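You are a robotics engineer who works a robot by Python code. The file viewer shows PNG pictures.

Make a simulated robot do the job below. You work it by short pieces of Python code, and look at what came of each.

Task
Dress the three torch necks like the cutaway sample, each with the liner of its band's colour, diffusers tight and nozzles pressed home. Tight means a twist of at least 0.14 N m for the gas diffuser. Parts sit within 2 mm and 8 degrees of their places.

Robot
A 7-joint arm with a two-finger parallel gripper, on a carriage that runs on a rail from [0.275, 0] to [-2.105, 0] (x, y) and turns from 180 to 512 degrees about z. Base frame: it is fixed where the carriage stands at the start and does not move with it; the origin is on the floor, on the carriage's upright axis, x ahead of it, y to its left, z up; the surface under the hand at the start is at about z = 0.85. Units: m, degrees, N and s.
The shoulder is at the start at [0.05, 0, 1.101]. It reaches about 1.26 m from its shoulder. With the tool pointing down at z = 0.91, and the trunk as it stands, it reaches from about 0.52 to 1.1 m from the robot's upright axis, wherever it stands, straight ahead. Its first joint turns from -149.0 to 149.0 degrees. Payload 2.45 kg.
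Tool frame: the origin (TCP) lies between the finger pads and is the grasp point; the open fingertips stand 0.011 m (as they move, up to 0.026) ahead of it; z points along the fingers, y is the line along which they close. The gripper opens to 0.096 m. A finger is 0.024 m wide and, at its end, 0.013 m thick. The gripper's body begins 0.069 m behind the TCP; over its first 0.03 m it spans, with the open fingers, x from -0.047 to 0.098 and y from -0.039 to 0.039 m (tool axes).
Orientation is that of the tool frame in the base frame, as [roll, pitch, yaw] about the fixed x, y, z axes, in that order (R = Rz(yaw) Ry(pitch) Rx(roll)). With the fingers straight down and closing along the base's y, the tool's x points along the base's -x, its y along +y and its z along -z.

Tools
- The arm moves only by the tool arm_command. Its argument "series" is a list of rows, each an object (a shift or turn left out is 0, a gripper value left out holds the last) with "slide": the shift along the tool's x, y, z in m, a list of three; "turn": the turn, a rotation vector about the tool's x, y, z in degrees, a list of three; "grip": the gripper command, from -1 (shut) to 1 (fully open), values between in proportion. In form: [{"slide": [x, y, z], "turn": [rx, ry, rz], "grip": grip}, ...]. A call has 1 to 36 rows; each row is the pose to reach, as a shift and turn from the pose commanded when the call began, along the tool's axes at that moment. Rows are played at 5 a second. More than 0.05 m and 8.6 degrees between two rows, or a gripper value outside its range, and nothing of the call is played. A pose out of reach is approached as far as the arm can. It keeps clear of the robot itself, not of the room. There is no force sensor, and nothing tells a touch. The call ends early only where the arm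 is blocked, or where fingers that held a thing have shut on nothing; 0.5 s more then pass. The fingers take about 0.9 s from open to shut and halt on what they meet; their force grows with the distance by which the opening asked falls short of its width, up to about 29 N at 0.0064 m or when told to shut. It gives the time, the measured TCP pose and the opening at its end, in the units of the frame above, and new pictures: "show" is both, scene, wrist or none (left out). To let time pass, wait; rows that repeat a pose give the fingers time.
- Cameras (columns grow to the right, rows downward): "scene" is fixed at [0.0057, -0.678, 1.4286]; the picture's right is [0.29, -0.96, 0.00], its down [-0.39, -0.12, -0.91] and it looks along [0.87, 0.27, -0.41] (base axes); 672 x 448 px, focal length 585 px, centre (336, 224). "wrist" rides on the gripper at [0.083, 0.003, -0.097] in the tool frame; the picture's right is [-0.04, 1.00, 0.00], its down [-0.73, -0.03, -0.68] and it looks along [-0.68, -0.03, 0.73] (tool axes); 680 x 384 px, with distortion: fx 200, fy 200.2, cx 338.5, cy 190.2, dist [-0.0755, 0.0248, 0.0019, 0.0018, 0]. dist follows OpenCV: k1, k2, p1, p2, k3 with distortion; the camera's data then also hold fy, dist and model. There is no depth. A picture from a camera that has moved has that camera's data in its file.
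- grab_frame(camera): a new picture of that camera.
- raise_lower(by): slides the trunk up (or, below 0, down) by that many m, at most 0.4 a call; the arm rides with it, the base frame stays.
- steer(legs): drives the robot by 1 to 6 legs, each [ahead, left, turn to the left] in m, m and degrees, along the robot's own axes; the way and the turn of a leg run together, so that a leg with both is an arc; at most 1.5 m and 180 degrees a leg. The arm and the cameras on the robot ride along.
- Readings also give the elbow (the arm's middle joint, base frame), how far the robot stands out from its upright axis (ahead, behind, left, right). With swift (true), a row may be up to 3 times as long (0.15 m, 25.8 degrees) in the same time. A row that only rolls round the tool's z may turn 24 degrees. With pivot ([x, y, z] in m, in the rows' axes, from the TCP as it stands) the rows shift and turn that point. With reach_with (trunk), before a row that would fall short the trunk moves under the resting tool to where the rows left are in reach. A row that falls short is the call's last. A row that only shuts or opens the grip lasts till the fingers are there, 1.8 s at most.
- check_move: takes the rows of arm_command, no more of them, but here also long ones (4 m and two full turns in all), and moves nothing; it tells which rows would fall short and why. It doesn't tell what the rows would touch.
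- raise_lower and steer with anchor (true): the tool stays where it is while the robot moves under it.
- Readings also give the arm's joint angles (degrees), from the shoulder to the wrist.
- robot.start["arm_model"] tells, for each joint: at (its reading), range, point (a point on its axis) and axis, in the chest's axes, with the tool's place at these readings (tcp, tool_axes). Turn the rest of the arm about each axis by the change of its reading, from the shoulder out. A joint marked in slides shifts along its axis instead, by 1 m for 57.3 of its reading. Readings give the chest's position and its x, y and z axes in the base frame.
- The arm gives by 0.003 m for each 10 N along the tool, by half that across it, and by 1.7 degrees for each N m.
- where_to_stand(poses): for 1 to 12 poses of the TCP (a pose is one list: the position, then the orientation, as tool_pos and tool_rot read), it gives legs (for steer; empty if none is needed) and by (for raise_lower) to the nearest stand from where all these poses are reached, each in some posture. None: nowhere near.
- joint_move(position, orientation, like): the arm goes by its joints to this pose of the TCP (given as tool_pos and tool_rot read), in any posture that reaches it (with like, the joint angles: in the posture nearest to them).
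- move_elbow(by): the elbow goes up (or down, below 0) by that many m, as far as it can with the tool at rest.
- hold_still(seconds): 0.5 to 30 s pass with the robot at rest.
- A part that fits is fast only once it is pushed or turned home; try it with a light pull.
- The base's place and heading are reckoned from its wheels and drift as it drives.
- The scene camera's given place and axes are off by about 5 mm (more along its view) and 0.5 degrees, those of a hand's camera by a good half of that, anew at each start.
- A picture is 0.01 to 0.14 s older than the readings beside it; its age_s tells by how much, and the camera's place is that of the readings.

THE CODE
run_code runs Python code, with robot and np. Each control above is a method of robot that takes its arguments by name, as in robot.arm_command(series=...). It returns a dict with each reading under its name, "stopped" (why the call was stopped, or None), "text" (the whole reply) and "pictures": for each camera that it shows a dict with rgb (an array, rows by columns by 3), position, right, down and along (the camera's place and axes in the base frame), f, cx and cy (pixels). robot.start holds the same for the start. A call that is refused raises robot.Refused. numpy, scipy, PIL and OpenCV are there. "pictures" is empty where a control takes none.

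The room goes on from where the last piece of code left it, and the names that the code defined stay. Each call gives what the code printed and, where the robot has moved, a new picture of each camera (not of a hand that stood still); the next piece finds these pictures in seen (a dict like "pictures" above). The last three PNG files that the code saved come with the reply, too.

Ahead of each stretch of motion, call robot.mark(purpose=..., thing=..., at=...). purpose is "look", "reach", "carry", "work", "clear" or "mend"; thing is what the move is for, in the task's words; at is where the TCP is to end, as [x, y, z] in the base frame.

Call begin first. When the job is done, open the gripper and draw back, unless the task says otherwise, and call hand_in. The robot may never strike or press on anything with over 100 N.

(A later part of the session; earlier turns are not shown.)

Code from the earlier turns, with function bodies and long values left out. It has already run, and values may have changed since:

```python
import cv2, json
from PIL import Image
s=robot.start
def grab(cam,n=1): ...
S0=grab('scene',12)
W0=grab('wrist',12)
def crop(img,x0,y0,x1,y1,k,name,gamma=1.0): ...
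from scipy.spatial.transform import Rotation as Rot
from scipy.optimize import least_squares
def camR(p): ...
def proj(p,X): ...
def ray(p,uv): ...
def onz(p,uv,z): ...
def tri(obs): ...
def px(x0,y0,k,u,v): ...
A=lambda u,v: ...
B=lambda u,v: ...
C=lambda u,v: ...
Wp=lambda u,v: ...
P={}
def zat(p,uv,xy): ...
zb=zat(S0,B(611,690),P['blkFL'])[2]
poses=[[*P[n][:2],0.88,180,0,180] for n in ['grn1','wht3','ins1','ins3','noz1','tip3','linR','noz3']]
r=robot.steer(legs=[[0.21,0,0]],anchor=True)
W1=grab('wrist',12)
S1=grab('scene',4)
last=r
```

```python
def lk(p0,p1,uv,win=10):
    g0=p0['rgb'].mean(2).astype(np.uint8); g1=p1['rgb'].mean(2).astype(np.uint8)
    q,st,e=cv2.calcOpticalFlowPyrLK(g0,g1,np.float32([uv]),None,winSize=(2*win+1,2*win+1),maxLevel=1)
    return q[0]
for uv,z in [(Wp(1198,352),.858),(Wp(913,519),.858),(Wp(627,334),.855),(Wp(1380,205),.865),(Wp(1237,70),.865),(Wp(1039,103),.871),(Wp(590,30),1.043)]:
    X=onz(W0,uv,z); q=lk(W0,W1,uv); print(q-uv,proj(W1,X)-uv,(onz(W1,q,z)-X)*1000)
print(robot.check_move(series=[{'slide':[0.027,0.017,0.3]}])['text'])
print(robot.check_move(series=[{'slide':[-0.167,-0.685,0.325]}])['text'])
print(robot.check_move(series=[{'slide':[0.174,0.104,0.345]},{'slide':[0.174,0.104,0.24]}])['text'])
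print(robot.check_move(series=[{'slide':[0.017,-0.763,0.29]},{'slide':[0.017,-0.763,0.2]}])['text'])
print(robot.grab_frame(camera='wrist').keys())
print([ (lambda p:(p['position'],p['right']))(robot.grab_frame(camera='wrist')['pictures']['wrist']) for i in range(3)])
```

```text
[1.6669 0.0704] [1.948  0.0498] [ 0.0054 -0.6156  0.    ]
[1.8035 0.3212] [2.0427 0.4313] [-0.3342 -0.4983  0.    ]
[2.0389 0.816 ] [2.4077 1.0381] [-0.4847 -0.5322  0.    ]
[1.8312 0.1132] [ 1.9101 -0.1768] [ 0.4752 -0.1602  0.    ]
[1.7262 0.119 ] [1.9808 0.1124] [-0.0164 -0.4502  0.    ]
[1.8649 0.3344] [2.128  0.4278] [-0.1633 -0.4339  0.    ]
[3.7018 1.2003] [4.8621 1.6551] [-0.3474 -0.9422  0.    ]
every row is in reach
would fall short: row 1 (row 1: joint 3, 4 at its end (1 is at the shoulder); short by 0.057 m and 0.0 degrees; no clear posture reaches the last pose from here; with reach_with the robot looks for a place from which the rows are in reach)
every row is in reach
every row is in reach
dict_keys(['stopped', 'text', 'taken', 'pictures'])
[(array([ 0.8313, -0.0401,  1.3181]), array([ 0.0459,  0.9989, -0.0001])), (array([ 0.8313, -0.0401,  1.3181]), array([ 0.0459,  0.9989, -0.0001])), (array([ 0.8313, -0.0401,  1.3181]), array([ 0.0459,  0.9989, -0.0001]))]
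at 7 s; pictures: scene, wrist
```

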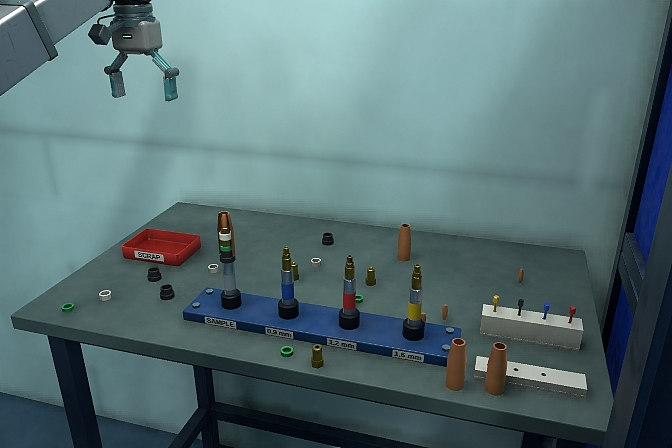

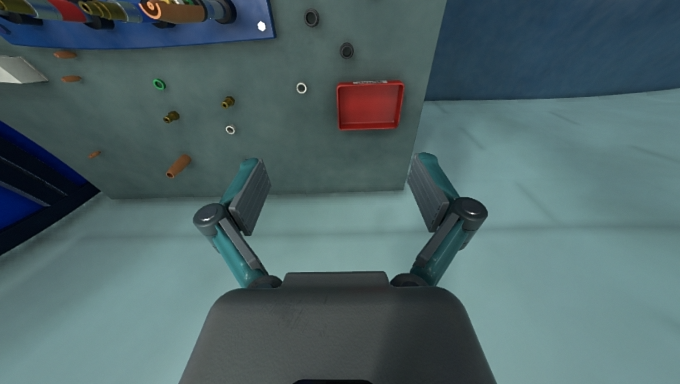

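```python
import pickle
def RT(yaw,lean=0.):
    # tool down at this yaw; lean about the closing axis
    return (Rot.from_euler('xyz',[180,0,yaw],degrees=True)*Rot.from_euler('y',lean,degrees=True)).as_matrix()
cmd={'p':np.array([0.9117,-0.0445,1.2215]),'R':RT(179.75),'g':1.0,'yaw':179.75,'lean':0.}
LOG=[]
def gw(w): return float(np.clip(w/0.096*2-1,-1,1))
def rows_of(poses):
    rows=[]
    for p,R,g in poses:
        row={'slide':[float(v) for v in cmd['R'].T@(p-cmd['p'])],'turn':[float(v) for v in Rot.from_matrix(cmd['R'].T@R).as_rotvec(degrees=True)]}
        if g is not None: row['grip']=float(g)
        rows.append(row)
    return rows
def play(poses,yaw=None,lean=None,n=8,tag=''):
    global last
    r=robot.arm_command(series=rows_of(poses)); last=r
    cmd['p']=np.array(poses[-1][0],float); cmd['R']=poses[-1][1].copy()
    for p,R,g in poses:
        if g is not None: cmd['g']=g
    if yaw is not None: cmd['yaw']=yaw
    if lean is not None: cmd['lean']=lean
    Rm=Rot.from_euler('xyz',r['tool_rot'],degrees=True).as_matrix()
    e={'tag':tag,'cp':cmd['p'].copy(),'cR':cmd['R'].copy(),'mp':np.array(r['tool_pos']),'mR':Rm,'w':r['gripper_width'],'r':{k:v for k,v in r.items() if k!='pictures'}}
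    if n: 
        e['W']=grab('wrist',n); e['S']=grab('scene',2)
        for c in 'WS': e[c]['rgb']=e[c]['rgb'].astype(np.float16)
    LOG.append(e)
    print('#%d %s t=%.1f cmd'%(len(LOG)-1,tag,r['time']),cmd['p'],'err mm',np.round((e['mp']-e['cp'])*1000,1),'deg',np.round(Rot.from_matrix(Rm@cmd['R'].T).as_rotvec(degrees=True),2),'w',r['gripper_width'],('STOPPED: '+str(r['stopped'])) if r['stopped'] else '')
    if r['stopped']: print(r['text']); raise RuntimeError('stopped')
    return e
def plan(wps,yaw=None,lean=None,g=None,v=0.04,acc=0.016,rad=0.03,rot_span=(0,1),g_span=(0,0.7),vend=None):
    # rounded polyline, timed by a speed / acceleration limit per row
    pts=[cmd['p']]+[np.array(w,float) for w in wps]
    yaw=cmd['yaw'] if yaw is None else yaw; lean=cmd['lean'] if lean is None else lean
    path=[pts[0]]
    for i in range(1,len(pts)-1):
        a,b,c=pts[i-1],pts[i],pts[i+1]; la,lc=np.linalg.norm(a-b),np.linalg.norm(c-b)
        ri=rad[i-1] if np.ndim(rad) else rad
        da=min(ri,la*(0.95 if i==1 else .5)); dc=min(ri,lc*(0.95 if i==len(pts)-2 else .5))
        p0=b+(a-b)/la*da; p2=b+(c-b)/lc*dc
        path+= [(1-t)**2*p0+2*t*(1-t)*b+t*t*p2 for t in np.linspace(0,1,30)]
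    path.append(pts[-1]); path=np.array(path)
    s=np.r_[0,np.cumsum(np.linalg.norm(np.diff(path,axis=0),axis=1))]; L=max(s[-1],1e-6)
    N=600; u=np.linspace(0,1,N+1); Q=np.stack([np.interp(u*L,s,path[:,k]) for k in range(3)],1)
    def ramp(u,a,b):
        t=np.clip((u-a)/(b-a),0,1); return 0.5*t+0.5*t*t*(3-2*t)
    f=ramp(u,*rot_span); ang=np.hypot(yaw-cmd['yaw'],lean-cmd['lean'])
    ds=L/N; vm=np.full(N+1,float(v))
    vm=np.minimum(vm,7.6/np.maximum(np.gradient(f)*ang/ds,1e-9))
    kap=np.linalg.norm(np.gradient(np.gradient(Q,axis=0),axis=0),axis=1)/ds**2
    kap=np.convolve(kap,np.ones(15)/15,'same'); vm=np.minimum(vm,np.sqrt(acc/np.maximum(kap,1e-6)))
    vm[0]=0; vm[-1]=0
    for i in range(N): vm[i+1]=min(vm[i+1],np.sqrt(vm[i]**2+2*acc*ds))
    for i in range(N,0,-1): vm[i-1]=min(vm[i-1],np.sqrt(vm[i]**2+2*acc*0.6*ds))
    t=np.r_[0,np.cumsum(2*ds/(vm[1:]+vm[:-1]))]; n=max(1,int(np.ceil(t[-1])))
    out=[]
    for k in range(1,n+1):
        uk=np.interp(k/n*t[-1],t,u); fk=ramp(uk,*rot_span)
        p=np.array([np.interp(uk,u,Q[:,j]) for j in range(3)])
        gk=None
        if g is not None and uk>=g_span[0]: gk=g
        out.append((p,RT(cmd['yaw']+fk*(yaw-cmd['yaw']),cmd['lean']+fk*(lean-cmd['lean'])),gk))
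    return out,yaw,lean
def go(wps,tag='',n=8,pre=None,post=None,**k):
    out,yaw,lean=plan(wps,**k)
    if pre is not None: out=[(cmd['p'].copy(),cmd['R'].copy(),pre)]+out
    if post is not None: out=out+[(out[-1][0],out[-1][1],post)]
    assert len(out)<=36,len(out)
    c=robot.check_move(series=rows_of(out))['text']
    if 'every row is in reach' not in c: print(c); raise RuntimeError('reach')
    return play(out,yaw,lean,n,tag)
robot.mark(purpose='reach',thing='insulator',at=[0.885,-0.028,0.885])
e=go([[0.885,-0.028,0.98],[0.885,-0.028,0.915]],yaw=270,g=gw(0.042),rot_span=(0,0.95),tag='pre ins1')
print(last['text'])
crop(e['W']['rgb'],240,70,440,230,6,'a.png',0.7)
```

```text
#0 pre ins1 t=10.6 cmd [ 0.885 -0.028  0.915] err mm [-0.2 -1.2  0.6] deg [ 0.   0.1 -0.1] w 0.0421 
time: 10.6
tool_pos: [0.8848, -0.0292, 0.9156]
tool_rot: [179.9, 0.0, -90.1]
gripper_width: 0.0421
joint angles: [2.3, 84.3, 4.5, 5.2, 0.0, -84.4, -92.4]
elbow: [0.7854, -0.0232, 1.14]
joints allow a turn about the tool's z of: [260.0, -80.0]
trunk travel left (down, up): [-0.699, 0.011]
robot x, y, heading: [0.2111, -0.0006, -0.1]
stands out: [0.717, 2.525, 0.284, 0.218]
chest position: [0.21, -0.0001, 1.1942]
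chest axes: [[1.0, -0.0043, 0.0], [0.0043, 1.0, 0.0], [0.0, 0.0, 1.0]]
at 11 s; pictures: scene, wrist, a.png
```

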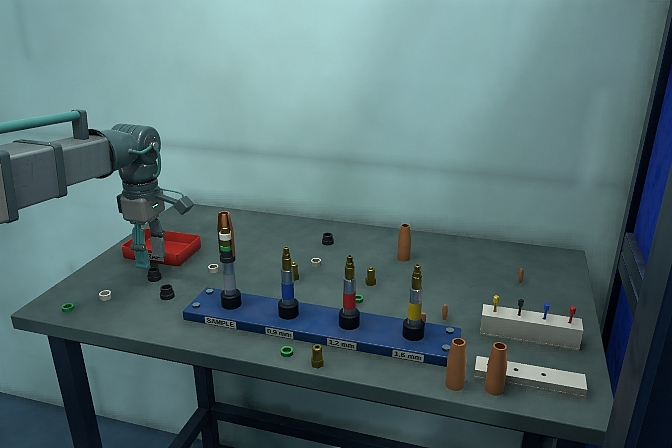

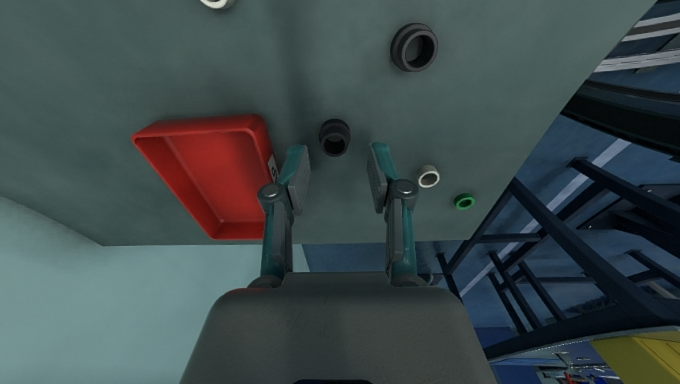

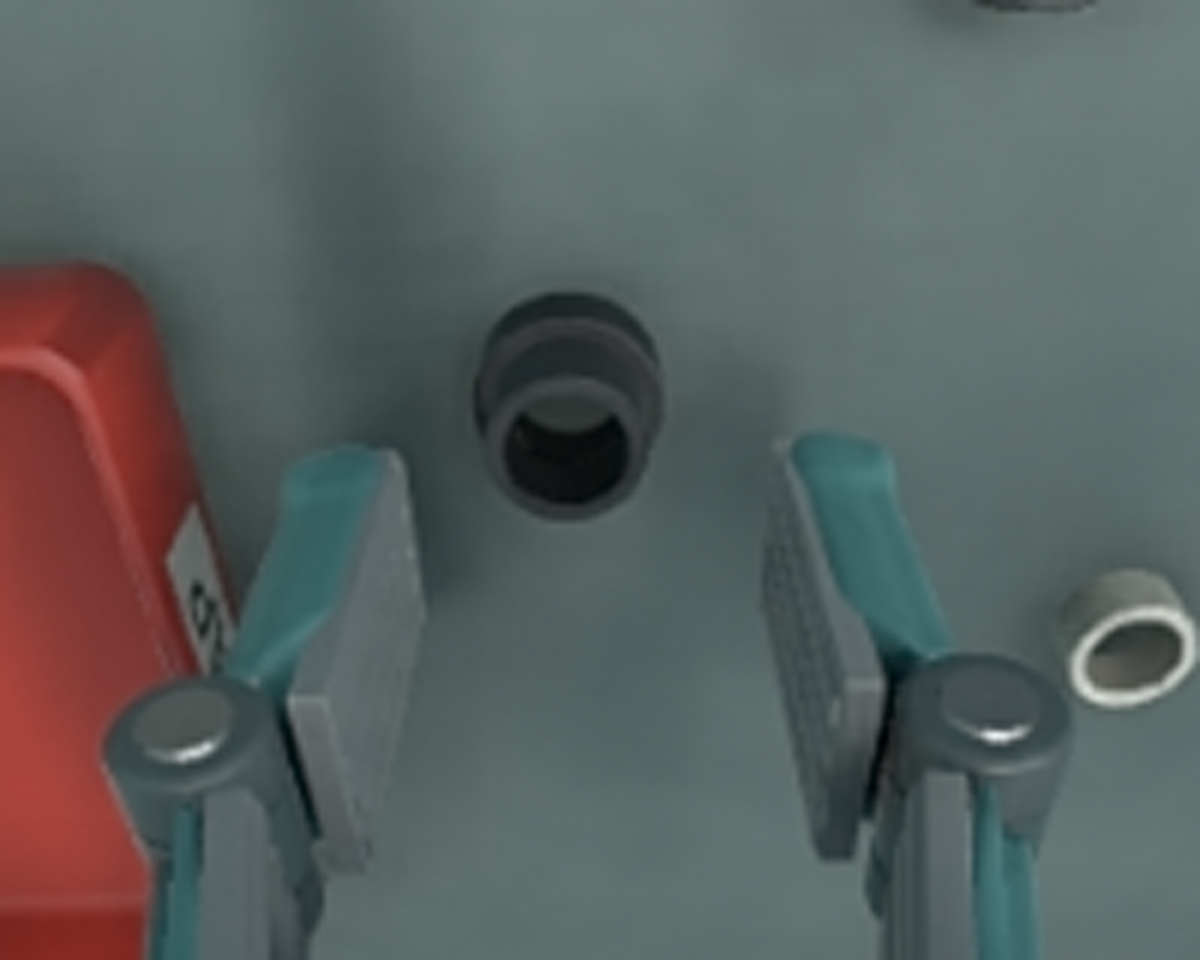

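```python
from scipy.ndimage import map_coordinates, gaussian_filter
def inpoly(P2,r,z):
    ins=np.zeros(r.shape,bool); n=len(P2)
    for i in range(n):
        r0,z0=P2[i]; r1,z1=P2[(i+1)%n]
        if z0==z1: continue
        ins^=((z0>z)!=(z1>z))&(r<(r1-r0)*(z-z0)/(z1-z0)+r0)
    return ins
DIM={'ins':dict(ri=7.5,rf=12.,hf=8.,ru=10.,h=18.),'wht':dict(ri=6.8,ro=9.5,h=9.),'grn':dict(ri=6.4,ro=10.,h=5.)}
def prof(kind,d=None):
    d=d or DIM[kind]
    if kind=='ins': q=[(d['ri'],0),(d['rf'],0),(d['rf'],d['hf']),(d['ru'],d['hf']),(d['ru'],d['h']),(d['ri'],d['h'])]
    elif kind in('wht','grn'): q=[(d['ri'],0),(d['ro'],0),(d['ro'],d['h']),(d['ri'],d['h'])]
    else: q=PROF[kind](d)
    return np.array(q,float)/1000
PROF={}
def basis(ax,cam,X):
    ax=np.array(ax,float)/np.linalg.norm(ax); e1=cam-X; e1=e1-ax*(e1@ax); e1/=np.linalg.norm(e1); return e1,np.cross(ax,e1),ax
def feats(p,Q,X,ax,spec=None,step=1.0):
    e1,e2,ax=basis(ax,p['position'],X); c=p['position']-X; cr,cz=c@e1,c@ax
    if spec is None:
        mpp=np.linalg.norm(c)/p['f']*step; spec=[]
        for i,(r,z) in enumerate(Q):
            if r>1e-4: spec+=[(0,i,a,0) for a in np.linspace(0,2*np.pi,max(10,int(2*np.pi*r/mpp)),endpoint=False)]
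            r1,z1=Q[(i+1)%len(Q)]
            if z1-z>1.5e-3:
                m=max(2,int((z1-z)*cr/np.linalg.norm(c)/mpp))
                spec+=[(1,i,t,sg) for t in (np.arange(m)+.5)/m for sg in(-1,1)]
        spec=np.array(spec)
    i=spec[:,1].astype(int); j=(i+1)%len(Q); ln=spec[:,0]==1; t=np.where(ln,spec[:,2],0)
    r=Q[i,0]*(1-t)+Q[j,0]*t; z=Q[i,1]*(1-t)+Q[j,1]*t
    sl=np.where(ln,(Q[j,0]-Q[i,0])/np.where(ln,Q[j,1]-Q[i,1],1),0)
    a=np.where(ln,spec[:,3]*np.arccos(np.clip((r+sl*(cz-z))/cr,-1,1)),spec[:,2])
    u=np.cos(a)[:,None]*e1+np.sin(a)[:,None]*e2
    pts=X+r[:,None]*u+z[:,None]*ax
    tan=np.where(ln[:,None],ax+sl[:,None]*u,np.cross(ax,u))
    return pts,tan,spec
def hidden(p,pts,Q,X,ax,t0=0.0006):
    ax=np.array(ax,float)/np.linalg.norm(ax)
    d=p['position']-pts; d/=np.linalg.norm(d,axis=1,keepdims=True)
    S=pts[:,None]+d[:,None]*np.arange(t0,0.11,0.0004)[None,:,None]-X
    z=S@ax; r=np.sqrt(np.maximum((S*S).sum(-1)-z*z,0))
    return inpoly(Q,r+2e-5,z).any(1)
def edges(p,uv,nrm,R):
    if 'g' not in p: p['g']=[gaussian_filter(255*(np.asarray(p['rgb'][...,k],np.float32)/255)**0.9,0.4) for k in range(3)]
    s=np.arange(-R-0.5,R+0.51,0.25); q=uv[:,None]+nrm[:,None]*s[None,:,None]
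    x0=max(0,int(q[...,0].min())-6); y0=max(0,int(q[...,1].min())-6); x1=int(q[...,0].max())+7; y1=int(q[...,1].max())+7
    I=np.stack([map_coordinates(g[y0:y1,x0:x1],[q[...,1]-y0,q[...,0]-x0],order=3,mode='nearest') for g in p['g']],-1)
    G=np.linalg.norm(I[:,4:]-I[:,:-4],axis=-1); s=s[2:-2]
    pk=np.zeros_like(G,bool); pk[:,1:-1]=(G[:,1:-1]>=G[:,:-2])&(G[:,1:-1]>=G[:,2:])
    k=np.argmax(G*pk*np.exp(-0.5*(s/(0.6*R))**2),1); ii=np.arange(len(k)); ok=pk[ii,k]; k=np.clip(k,1,len(s)-2)
    a,b,c=G[ii,k-1],G[ii,k],G[ii,k+1]; off=s[k]+0.25*np.clip(0.5*(a-c)/np.minimum(a-2*b+c,-1e-6),-1,1)
    return off,np.where(ok,np.clip((b-3)/15,0,1),0)
def fit(p,kind,X,ax=(0,0,1),free='xy',dims=(),occ=(),zr=None,Rs=(3,2,1.5,1.25),d0=None,skip=()):
    X=np.array(X,float); d=dict(d0 or DIM[kind]); ax=np.array(ax,float)
    def un(v):
        Y=X.copy(); a=ax.copy(); dd=dict(d)
        for k,c in enumerate(free):
            if c in 'xyz': Y['xyz'.index(c)]+=v[k]/1000
            else: a['ab'.index(c)]+=v[k]/57.3
        for k,c in enumerate(dims): dd[c]+=v[len(free)+k]
        return Y,a,dd
    for R in Rs:
        Q=prof(kind,d); pts,tan,spec=feats(p,Q,X,ax); vis=~hidden(p,pts,Q,X,ax)
        for o in occ: vis&=~(o(p,pts) if callable(o) else hidden(p,pts,prof(o[0])*[1.12,1],np.array(o[1]),(0,0,1)))
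        uv=proj(p,pts); H,Wd=p['rgb'].shape[:2]; vis&=(uv[:,0]>3)&(uv[:,0]<Wd-4)&(uv[:,1]>3)&(uv[:,1]<H-4)
        if zr is not None: zz=(pts-X)@ax*1000; vis&=(zz>=zr[0])&(zz<=zr[1])
        for k in skip: vis&=~((spec[:,0]==0)&(spec[:,1]==k))
        pts,tan,spec,uv=pts[vis],tan[vis],spec[vis],uv[vis]
        t=proj(p,pts+tan*1e-4)-uv; t/=np.linalg.norm(t,axis=1,keepdims=True); nrm=t[:,::-1]*[1,-1]
        off,w=edges(p,uv,nrm,R); tg=uv+nrm*off[:,None]
        def res(v):
            Y,a,dd=un(v); return np.r_[((proj(p,feats(p,prof(kind,dd),Y,a,spec)[0])-tg)*nrm).sum(1)*w,v*0.02]
        so=least_squares(res,np.zeros(len(free)+len(dims)),loss='soft_l1',f_scale=0.3); X,ax,d=un(so.x)
    pts=feats(p,prof(kind,d),X,ax,spec)[0]; axn=ax/np.linalg.norm(ax); zc=np.average((pts-X)@axn,weights=w+1e-9)
    return dict(X=X,ax=ax,d=d,uv=proj(p,pts),tg=tg,w=w,rms=float(np.sqrt((so.fun**2).sum()/max((w*w).sum(),1e-6))),zc=zc,c=proj(p,X+axn*zc),p=p,kind=kind)
def show(fs,name='a.png',size=420,cols=3,gamma=0.6):
    tiles=[]
    for f in fs:
        ff=f if isinstance(f,list) else [f]; uv=np.vstack([x['uv'] for x in ff]); c=(uv.min(0)+uv.max(0))/2; h=(uv.max(0)-uv.min(0)).max()/2+5; k=size/(2*h)
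        M=np.array([[k,0,size/2-k*c[0]],[0,k,size/2-k*c[1]]])
        im=cv2.warpAffine((255*(np.asarray(ff[0]['p']['rgb'],np.float32)/255)**gamma),M,(size,size),flags=cv2.INTER_CUBIC); im=np.clip(im,0,255).astype(np.uint8)
        for x,col in zip(ff,[(255,0,0),(0,255,255),(255,255,0),(255,0,255),(0,0,255),(255,255,255)]):
            for q in x['uv']@M[:,:2].T+M[:,2]: cv2.circle(im,(int(round(q[0])),int(round(q[1]))),1,col,-1)
        tiles.append(im)
    cols=min(cols,len(tiles))
    while len(tiles)%cols: tiles.append(np.zeros_like(tiles[0]))
    Image.fromarray(np.vstack([np.hstack(tiles[i:i+cols]) for i in range(0,len(tiles),cols)])).save(name)
W=LOG[0]['W']; fs=[]
for n,uv,h in [('ins1',px(240,70,6,567,447),.018),('ins2',(419,50),.018),('wht3',(429,179),.009),('grn1',(465,202.5),.005)]:
    X=onz(W,uv,.85+h)-[0,0,h]
    f=fit(W,n[:3],X,Rs=(2,1.5)); f=fit(W,n[:3],f['X'],dims=list(DIM[n[:3]]),Rs=(1.5,1.25,1)); fs.append(f)
    print(n,f['X'],P[n],{k:round(float(v),2) for k,v in f['d'].items()},round(f['rms'],2))
show(fs,cols=2,size=500)
for p,tp,tr in [(W0,s['tool_pos'],s['tool_rot']),(W1,[0.9117, -0.0449, 1.2217],[-180.0, 0.0, 179.7]),(W,last['tool_pos'],last['tool_rot'])]:
    Rm=Rot.from_euler('xyz',tr,degrees=True).as_matrix(); print(Rm.T@(p['position']-tp),(camR(p)@Rm).ravel())
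a=crop(W0['rgb'],220,145,280,245,10,None,0.7); b=crop(W0['rgb'],398,145,458,245,10,None,0.7); Image.fromarray(np.hstack([a,b])).save('b.png')
```

```text
ins1 [ 0.8887 -0.0277  0.85  ] [ 0.8851 -0.0275  0.8675] {'ri': 7.33, 'rf': 12.32, 'hf': 8.72, 'ru': 10.04, 'h': 17.2} 0.43
ins2 [ 0.8339 -0.0915  0.85  ] [ 0.8322 -0.0887  0.8675] {'ri': 7.66, 'rf': 12.0, 'hf': 2.49, 'ru': 9.88, 'h': 16.48} 0.46
wht3 [0.7976 0.0186 0.85  ] [0.7934 0.0197 0.858 ] {'ri': 7.16, 'ro': 9.28, 'h': 10.89} 0.42
grn1 [0.7444 0.0595 0.85  ] [0.7378 0.0592 0.855 ] {'ri': 6.7, 'ro': 10.28, 'h': 6.84} 0.25
[ 0.0807  0.0055 -0.0961] [-0.0401  0.9992  0.004  -0.7353 -0.0268 -0.6772 -0.6766 -0.0301  0.7358]
[ 0.0804  0.0044 -0.0964] [-0.0406  0.9992  0.0001 -0.734  -0.0298 -0.6785 -0.6779 -0.0277  0.7346]
[ 0.0802  0.0016 -0.0963] [-0.0394  0.9992 -0.0007 -0.735  -0.0294 -0.6774 -0.6769 -0.0262  0.7356]
at 11 s; pictures: a.png, b.png
```

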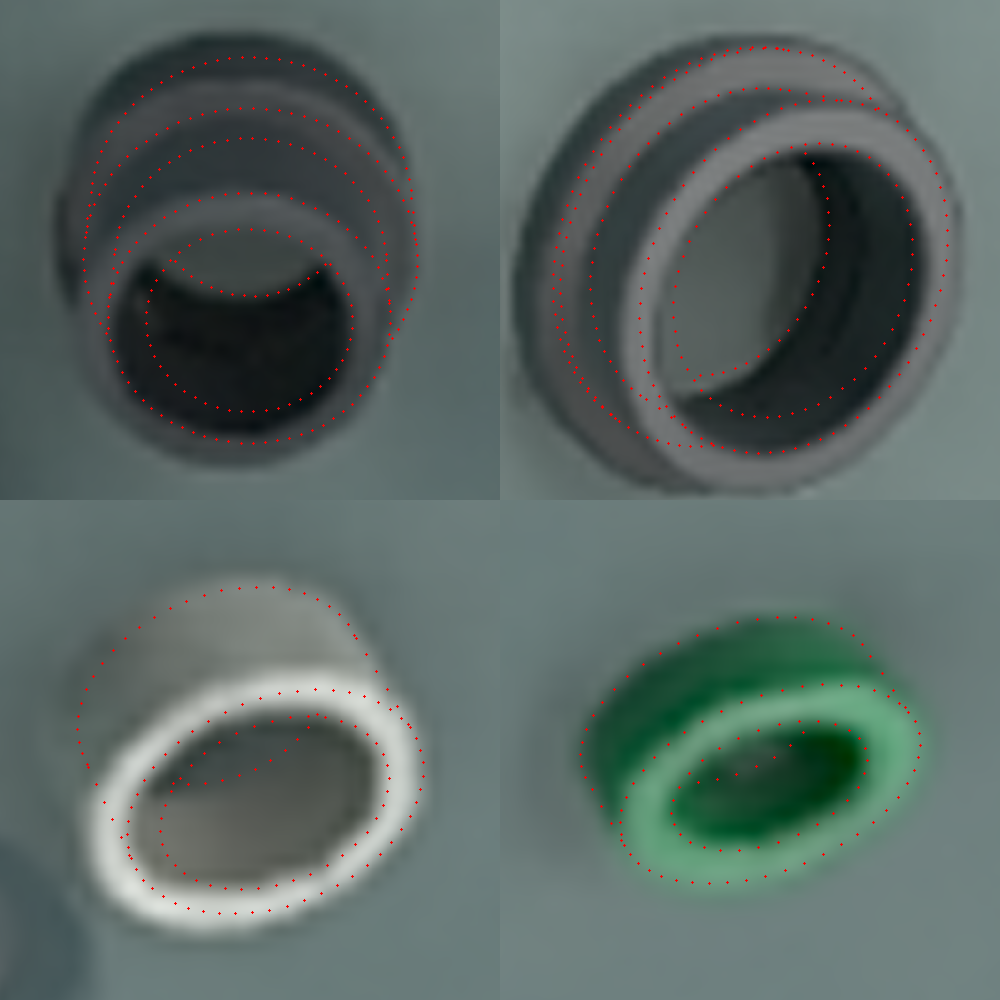

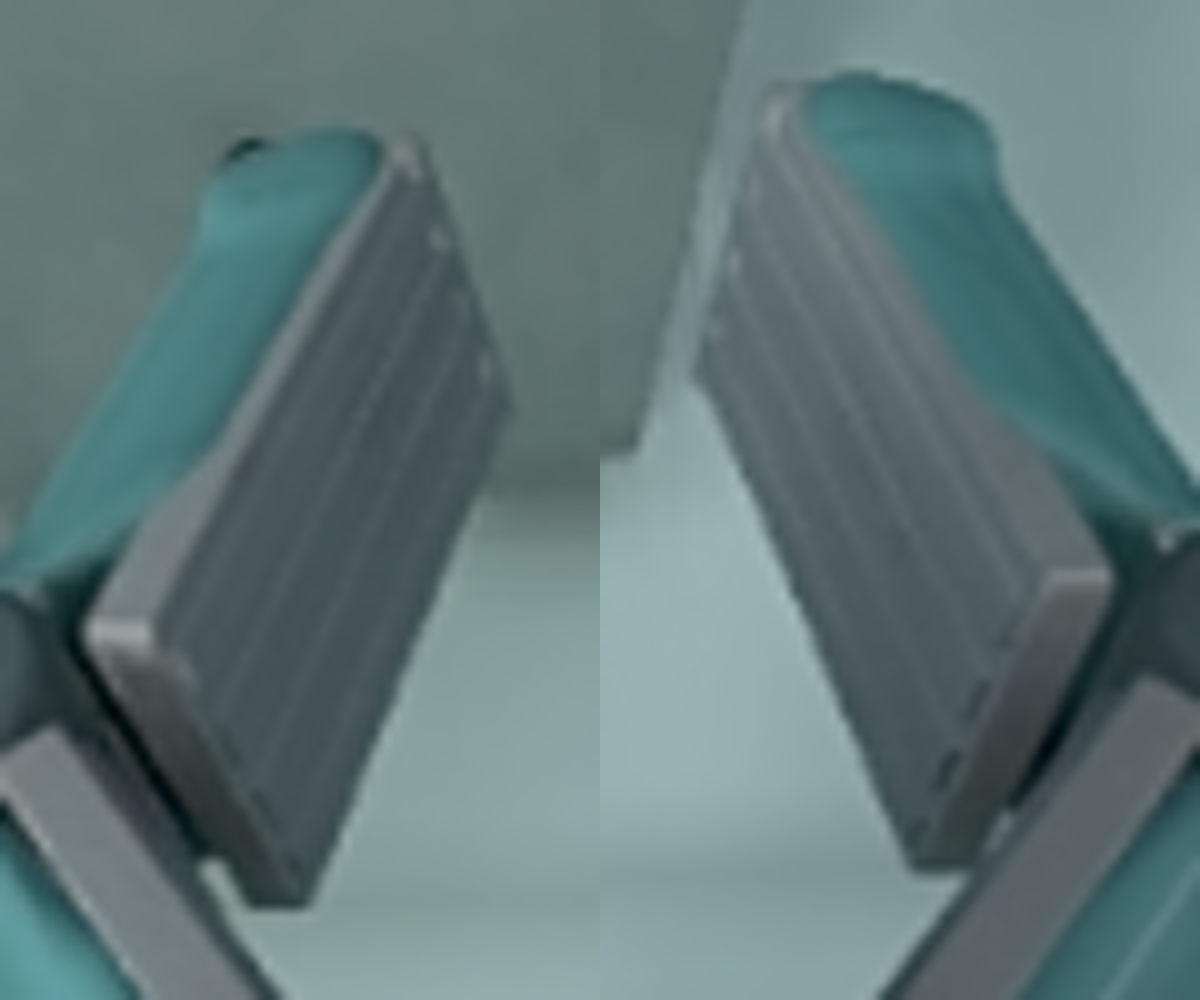

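```python
L=lambda u,v:px(220,145,10,u,v); Rr=lambda u,v:px(398,145,10,u-600,v); M6=lambda u,v:px(240,70,6,u,v)
o1=np.array([L(418,133),L(514,408),L(155,632),L(305,910),Rr(768,82),Rr(690,372),Rr(1045,575),Rr(912,870)])
o2=np.array([M6(398,449),M6(428,610),M6(328,697),M6(366,872),M6(778,436),M6(758,598),M6(848,679),M6(820,860)])
Rc0=camR({'right':[-0.04,0.9992,0.001],'down':[-0.7348,-0.0287,-0.6777],'along':[-0.6771,-0.028,0.7353]})
def mk(p,pos,Rc):
    q=dict(p); q['position']=np.array(pos,float); q['right'],q['down'],q['along']=Rc; return q
def pads(w,tip,Lp,hw): return np.array([[sx*hw,sy*w/2,z] for sy in(-1,1) for z in(tip,tip-Lp) for sx in(1,-1)])
def res(v):
    c=mk(W,np.array([.083,.003,-.097])+v[:3]/1000,Rc0@Rot.from_rotvec(v[3:6],degrees=True).as_matrix().T)
    return np.r_[(proj(c,pads(.0958+v[9]/1000,.011,v[6]/1000,v[8]/1000))-o1).ravel()/.3,(proj(c,pads(.0421+v[9]/1000,v[7]/1000,v[6]/1000,v[8]/1000))-o2).ravel()/.3,v[:3]/3,v[3:6]/.3,v[9]/.5]
so=least_squares(res,[0,0,0,0,0,0,42,25,12,0]); print(so.x,np.sqrt(np.diag(np.linalg.inv(so.jac.T@so.jac))),so.fun*.3,sep='\n')
DIM['ins']=dict(ri=8.2,rf=13.5,hf=9.,ru=11.,h=20.); DIM['wht']=dict(ri=7.2,ro=10,h=10.);DIM['grn']=dict(ri=6.7,ro=10.3,h=6.)
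fs=[]
for n,uv,h in [('ins1',px(240,70,6,567,447),.02),('ins2',(420,50),.02),('wht3',(429,179),.01),('grn1',(465,202.5),.006)]:
    X=onz(W,uv,.85+h)-[0,0,h]
    f=fit(W,n[:3],X,Rs=(2,1.5)); f=fit(W,n[:3],f['X'],dims=list(DIM[n[:3]]),Rs=(1.5,1.5,1.25,1)); fs.append(f)
    print(n,f['X'],P[n],{k:round(float(v),2) for k,v in f['d'].items()},round(f['rms'],2))
show(fs,cols=2,size=400)
```

```text
[-4.9893 -0.3686 -1.2472 -0.3477  1.1991 -0.3803 44.2222 25.9576 11.4866  2.0717]
[0.335  0.3172 0.5037 0.1018 0.1694 0.111  0.2494 0.1626 0.0714 0.2396]
[-0.0733 -0.314  -0.6986 -0.4789 -0.004  -0.2661  0.5611  0.6077  0.1164 -0.097   1.0629 -0.8227 -0.2549  0.0132 -0.0318  0.5363 -0.5784  0.0157 -1.421
  0.0174  0.7681 -0.1771  1.2184 -0.0737  0.0064  0.0628  1.3717  0.2783 -1.3315  0.4033 -0.6212  0.066  -0.4989 -0.0369 -0.1247 -0.3477  1.1991 -0.3803
  1.243 ]
ins1 [ 0.8898 -0.0287  0.85  ] [ 0.8851 -0.0275  0.8675] {'ri': 8.42, 'rf': 13.46, 'hf': 8.45, 'ru': 10.88, 'h': 20.59} 0.2
ins2 [ 0.8354 -0.0909  0.85  ] [ 0.8322 -0.0887  0.8675] {'ri': 8.53, 'rf': 13.39, 'hf': 9.73, 'ru': 10.8, 'h': 21.66} 0.29
wht3 [0.7986 0.0189 0.85  ] [0.7934 0.0197 0.858 ] {'ri': 8.0, 'ro': 10.41, 'h': 10.35} 0.18
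grn1 [0.7444 0.0595 0.85  ] [0.7378 0.0592 0.855 ] {'ri': 6.7, 'ro': 10.28, 'h': 6.84} 0.25
at 11 s; pictures: a.png
```

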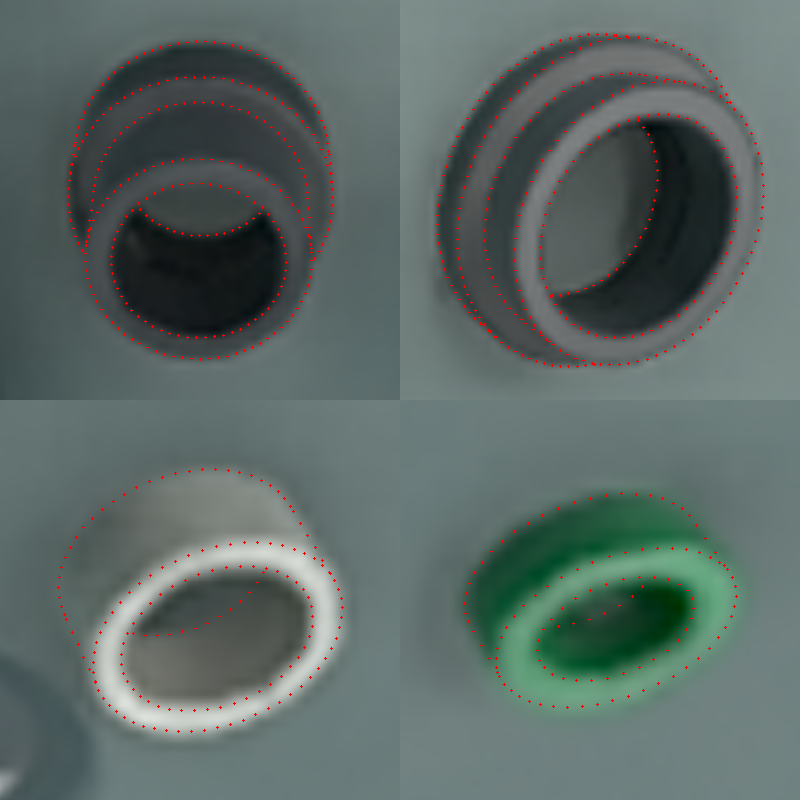

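```python
robot.mark(purpose='reach',thing='insulator',at=[0.8886,-0.028,0.888])
e=go([[0.8886,-0.028,0.905],[0.8886,-0.028,0.888]],post=-1,acc=0.01,tag='grip ins1')
a=crop(e['W']['rgb'],280,100,400,230,7,'a.png',0.6)
crop(e['S']['rgb'],110,220,200,310,10,'b.png',0.6)
```

```text
#1 grip ins1 t=12.3 cmd [ 0.8886 -0.028   0.888 ] err mm [ 1.7 -0.3 -0.4] deg [ 0.   0.1 -0.1] w 0.0216
at 12 s; pictures: scene, wrist, a.png, b.png
```

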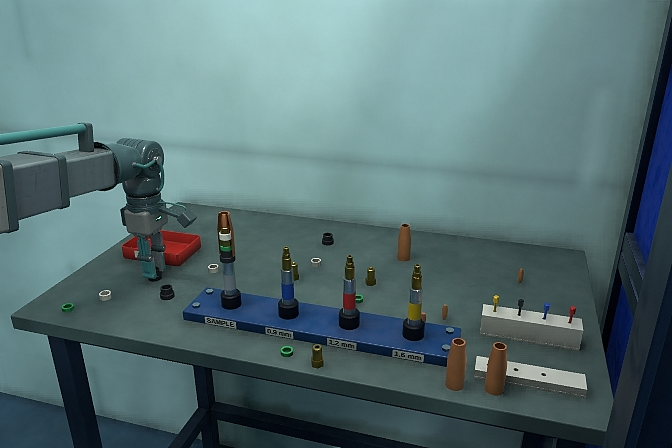

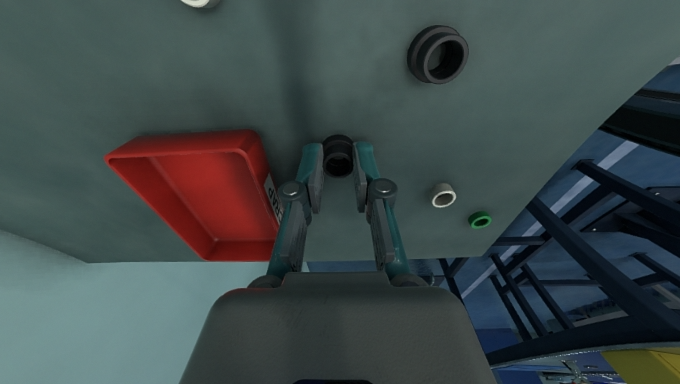

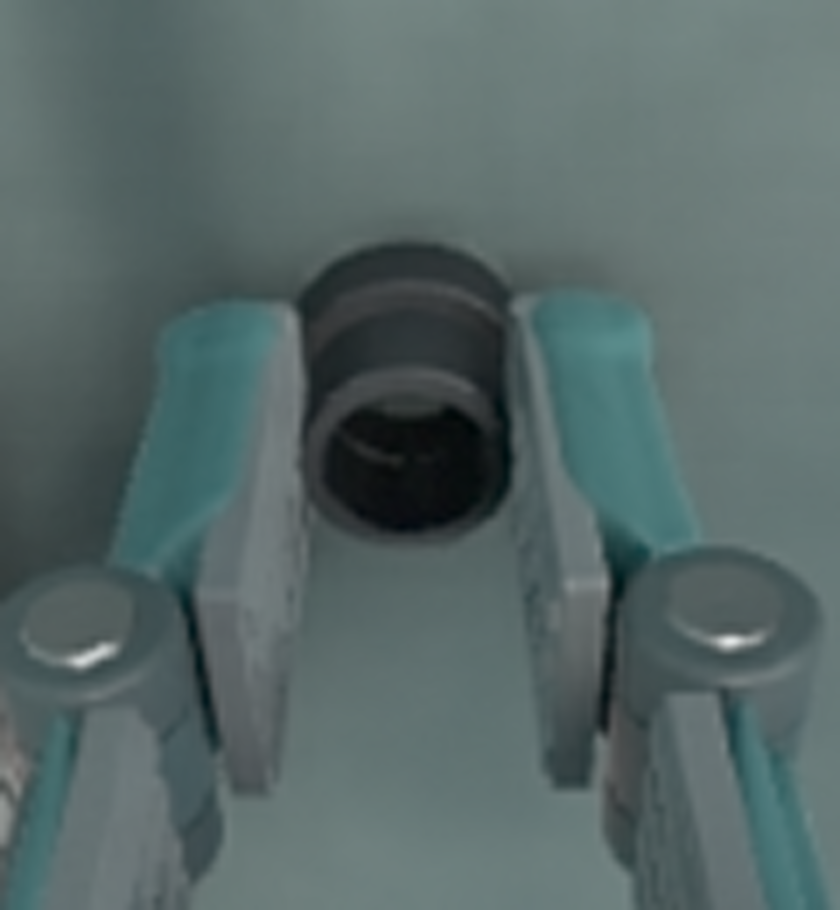

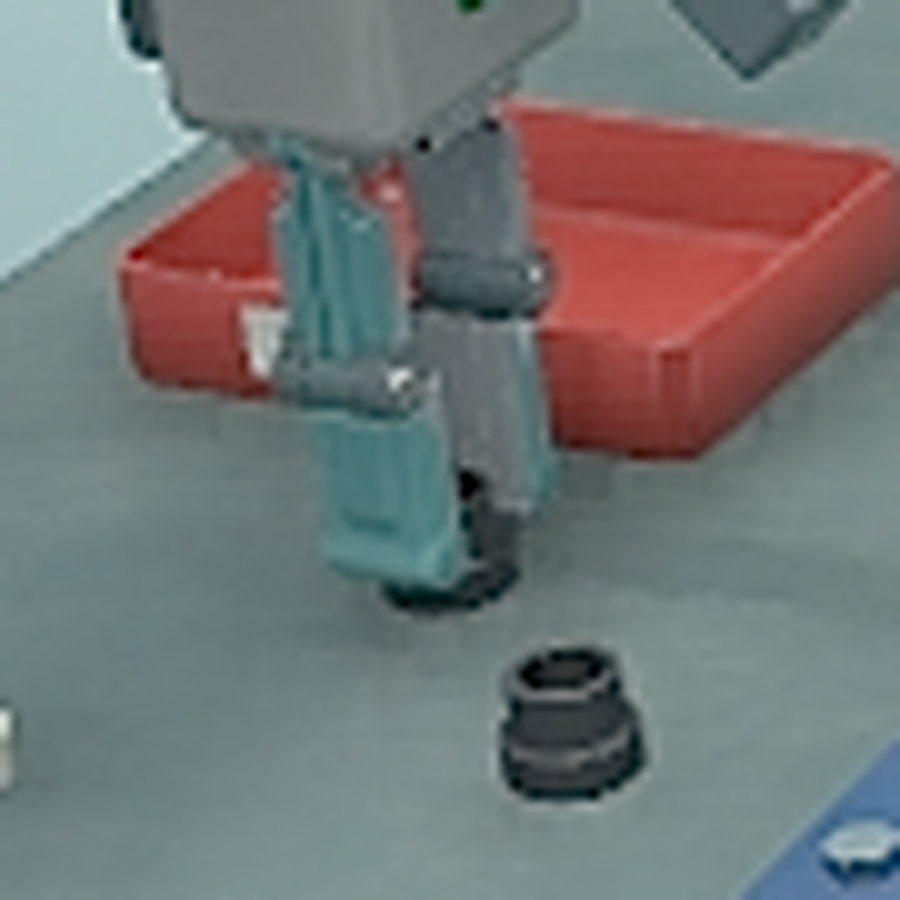

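```python
robot.mark(purpose='carry',thing='insulator',at=[0.813,-0.345,0.995])
e=go([[0.8886,-0.028,0.98],[0.885,-0.28,1.06],[0.813,-0.345,1.062],[0.813,-0.345,1.046]],rad=[0.07,0.05,0.015],tag='hover n1')
c0=np.array([.083,.003,-.097])
for e in LOG:
    W=e['W']; print((W['position']-e['cp']-e['cR']@c0)*1000,(e['mp']-e['cp'])*1000,Rot.from_matrix(camR(W).T@Rc0@e['cR'].T).as_rotvec(degrees=True),e['r']['joint angles'],e['r']['elbow'],e['r']['chest position'])
a=crop(e['W']['rgb'],270,60,410,230,7,'a.png',0.6)
crop(e['S']['rgb'],240,190,330,290,10,'b.png',0.6);
```

```text
#2 hover n1 t=15.7 cmd [ 0.813 -0.345  1.046] err mm [-0.4  1.8  1.3] deg [ 0.   0.1 -0.1] w 0.0216 
[ 1.2  1.6 -0.1] [-0.2 -1.2  0.6] [-0.0163  0.2    -0.0621] [2.3, 84.3, 4.5, 5.2, 0.0, -84.4, -92.4] [0.7854, -0.0232, 1.14] [0.21, -0.0001, 1.1942]
[ 1.4  1.1 -0.4] [ 1.7 -0.3 -0.4] [ 0.1224  0.1347 -0.1315] [2.3, 81.9, 4.7, 5.4, 0.0, -82.0, -92.4] [0.7926, -0.0254, 1.1156] [0.21, -0.0001, 1.1942]
[0.1 2.1 0.4] [-0.4  1.8  1.3] [ 0.0958  0.1274 -0.1392] [31.6, 96.1, 5.2, 5.9, -0.1, -96.2, -121.7] [0.7252, -0.2884, 1.2527] [0.21, -0.0001, 1.1942]
at 16 s; pictures: scene, wrist, a.png, b.png
```

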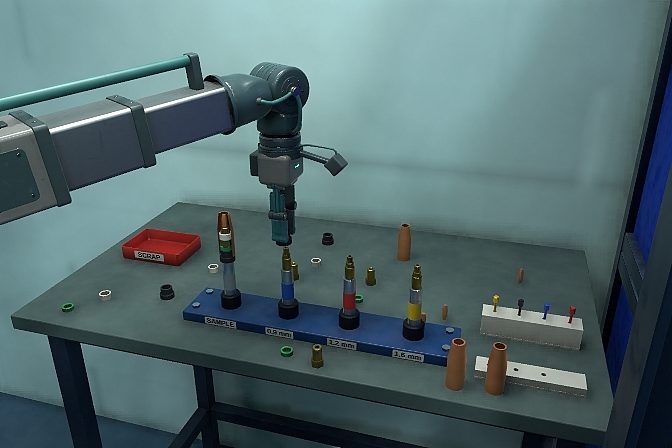

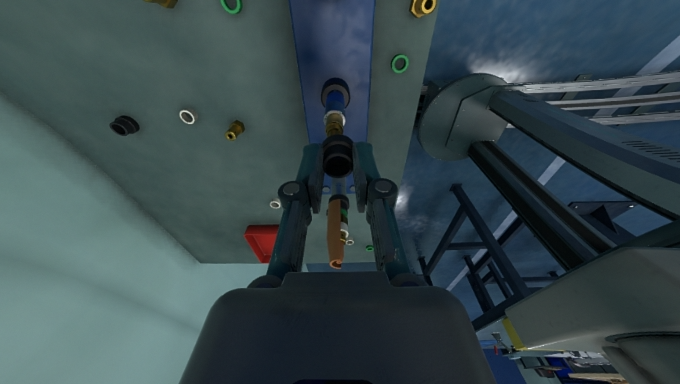

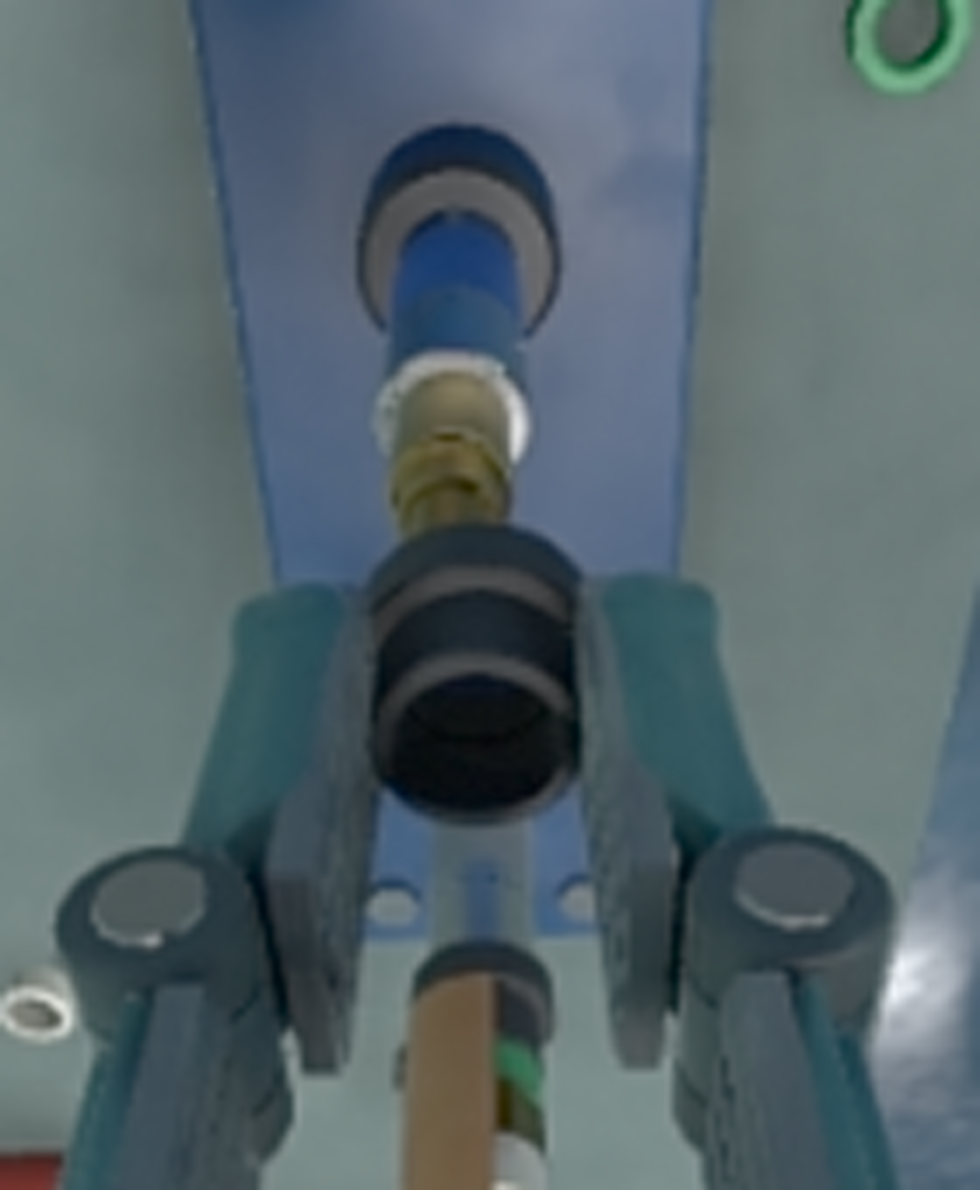

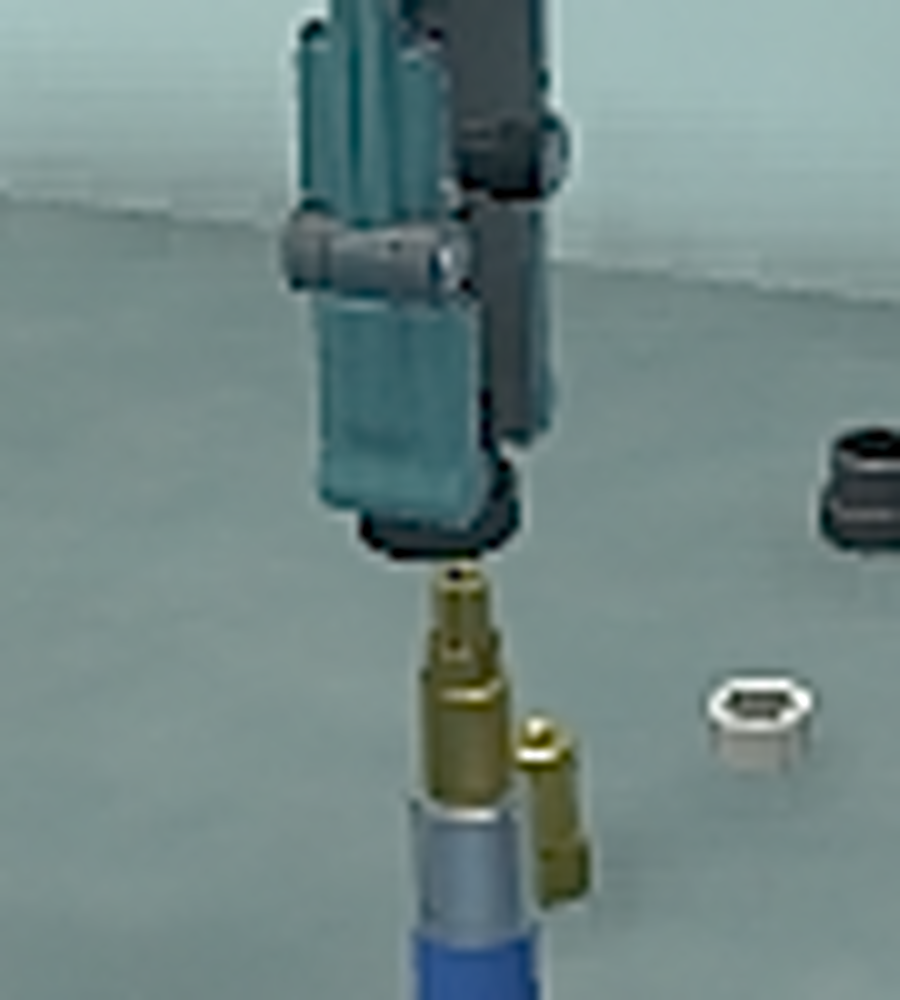

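```python
DIM['ins']=dict(ri=8.4,rf=13.45,hf=8.5,ru=10.9,h=20.5); DIM['wht']=dict(ri=7.9,ro=10.4,h=10.2);DIM['grn']=dict(ri=6.9,ro=10.3,h=6.)
PROF['neck']=lambda d:[(d['ri'],0),(d['r0'],0),(d['r0'],d['h0']),(d['r1'],d['h0']),(d['r1'],d['h1']),(d['r2'],d['h1']),(d['r2'],d['h2']),(d['r3'],d['h2']),(d['r3'],d['h3']),(d['r4'],d['h3']),(d['r4'],d['h']),(d['ri'],d['h'])]
DIM['neck']=dict(ri=2.6,r0=17.,h0=20.,r1=10.,h1=90.,r2=7.5,h2=112.,r3=6.2,h3=119.,r4=4.7,h=132.)
PROF['dif']=lambda d:[(d['ri'],0),(d['rf'],0),(d['rf'],d['hf']),(d['ru'],d['hf']),(d['ru'],d['h']),(d['ri'],d['h'])]
DIM['dif']=dict(ri=3.7,rf=9.5,hf=11.,ru=7.,h=32.)
PROF['noz']=lambda d:[(d['ri'],0),(d['r0'],0),(d['r0'],d['h0']),(d['r1'],d['h']),(d['ri'],d['h'])]
DIM['noz']=dict(ri=7.5,r0=14.,h0=45.,r1=9.8,h=77.)
PROF['tip']=lambda d:[(0,0),(d['r0'],0),(d['r0'],d['h0']),(d['r1'],d['h0']),(d['r1'],d['h1']),(d['r2'],d['h']),(0,d['h'])]
DIM['tip']=dict(r0=3.,h0=6.,r1=5.,h1=24.,r2=3.5,h=31.)
PROF['lin']=lambda d:[(0,0),(d['r0'],0),(d['r0'],d['h0']),(d['r1'],d['h0']),(d['r1'],d['h']),(0,d['h'])]
DIM['lin']=dict(r0=2.,h0=18.,r1=4.5,h=29.)
def kind(n): return 'neck' if n.startswith('neck') else n[:3]
def pd(d): return {k:round(float(v),2) for k,v in d.items()}
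fs=[]
for n,z in [('neck1',.866),('neck2',.866),('neck3',.866),('dif3',.85),('dif2',.85),('noz2',.85),('noz3',.85),('tip2',.85),('tip3',.85),('linB',.8876),('linY',.8876),('grn2',.85)]:
    k=kind(n); f=fit(S0,k,[*P[n][:2],z],Rs=(1.5,1)); f=fit(S0,k,f['X'],dims=[x for x in DIM[k] if x!='ri'],Rs=(1.25,1,1)); fs.append(f); print(n,f['X'],pd(f['d']),round(f['rms'],2))
show(fs,cols=4,size=400)
W=LOG[2]['W']; fs=[]
for n,uv,z in [('neck1',px(270,60,7,459,262),.886),('dif1',(231,136.5),.882),('dif3',(428.5,3),.882),('grn2',(400.5,63.5),.856),('wht2',(186.5,117),.86),('ins3',(118,127),.8705)]:
    k=kind(n); X=onz(W,uv,z); X[2]=.866 if k=='neck' else .85
    f=fit(W,k,X,Rs=(2,1.5,1),zr=(-1,121)); f=fit(W,k,f['X'],dims=[x for x in DIM[k]],Rs=(1.25,1,1),zr=(-1,121)); fs.append(f); print(n,f['X'],pd(f['d']),round(f['rms'],2))
show(fs,'b.png',size=450)
```

```text
neck1 [ 0.8153 -0.3432  0.866 ] {'ri': 2.6, 'r0': 17.66, 'h0': 19.02, 'r1': 10.42, 'h1': 89.58, 'r2': 7.32, 'h2': 111.86, 'r3': 6.29, 'h3': 117.78, 'r4': 4.78, 'h': 129.46} 0.31
neck2 [ 0.8159 -0.4533  0.866 ] {'ri': 2.6, 'r0': 17.53, 'h0': 18.4, 'r1': 10.43, 'h1': 88.45, 'r2': 7.61, 'h2': 110.04, 'r3': 6.58, 'h3': 117.6, 'r4': 4.54, 'h': 129.34} 0.33
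neck3 [ 0.8166 -0.5633  0.866 ] {'ri': 2.6, 'r0': 17.65, 'h0': 17.79, 'r1': 10.1, 'h1': 89.48, 'r2': 7.27, 'h2': 109.64, 'r3': 6.73, 'h3': 117.52, 'r4': 5.15, 'h': 129.65} 0.35
dif3 [ 0.716  -0.4298  0.85  ] {'ri': 3.7, 'rf': 9.59, 'hf': 11.47, 'ru': 7.23, 'h': 32.97} 0.34
dif2 [ 0.9886 -0.4486  0.85  ] {'ri': 3.7, 'rf': 10.23, 'hf': 10.0, 'ru': 7.78, 'h': 31.98} 0.31
noz2 [ 0.7297 -0.642   0.85  ] {'ri': 7.5, 'r0': 13.79, 'h0': 43.66, 'r1': 9.73, 'h': 77.59} 0.3
noz3 [ 0.7366 -0.6996  0.85  ] {'ri': 7.5, 'r0': 13.77, 'h0': 44.4, 'r1': 9.6, 'h': 77.63} 0.27
tip2 [ 0.9033 -0.6042  0.85  ] {'r0': 2.97, 'h0': 7.48, 'r1': 4.87, 'h1': 18.89, 'r2': 2.82, 'h': 29.17} 0.22
tip3 [ 1.0785 -0.73    0.85  ] {'r0': 2.5, 'h0': 4.73, 'r1': 4.86, 'h1': 21.09, 'r2': 2.86, 'h': 29.65} 0.21
linB [ 0.8936 -0.7685  0.8876] {'r0': 1.67, 'h0': 18.96, 'r1': 4.33, 'h': 28.61} 0.27
linY [ 0.8931 -0.6879  0.8876] {'r0': 1.76, 'h0': 19.38, 'r1': 4.42, 'h': 28.98} 0.31
grn2 [ 0.7282 -0.3736  0.85  ] {'ri': 6.9, 'ro': 10.03, 'h': 7.21} 0.22
neck1 [ 0.8176 -0.3458  0.866 ] {'ri': 2.6, 'r0': 18.09, 'h0': 23.61, 'r1': 10.31, 'h1': 90.55, 'r2': 7.74, 'h2': 112.18, 'r3': 6.08, 'h3': 121.85, 'r4': 5.41, 'h': 132.0} 0.26
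dif1 [ 0.9739 -0.2991  0.85  ] {'ri': 3.35, 'rf': 10.18, 'hf': 10.86, 'ru': 7.52, 'h': 31.19} 0.34
dif3 [ 0.7222 -0.4307  0.85  ] {'ri': 3.78, 'rf': 9.16, 'hf': 9.57, 'ru': 6.6, 'h': 34.3} 0.36
grn2 [ 0.7355 -0.375   0.85  ] {'ri': 7.12, 'ro': 10.11, 'h': 8.72} 0.19
wht2 [ 1.0415 -0.3235  0.85  ] {'ri': 7.84, 'ro': 10.58, 'h': 9.95} 0.19
ins3 [ 1.1497 -0.316   0.85  ] {'ri': 7.98, 'rf': 13.4, 'hf': 8.06, 'ru': 10.92, 'h': 20.47} 0.24
at 16 s; pictures: a.png, b.png
```

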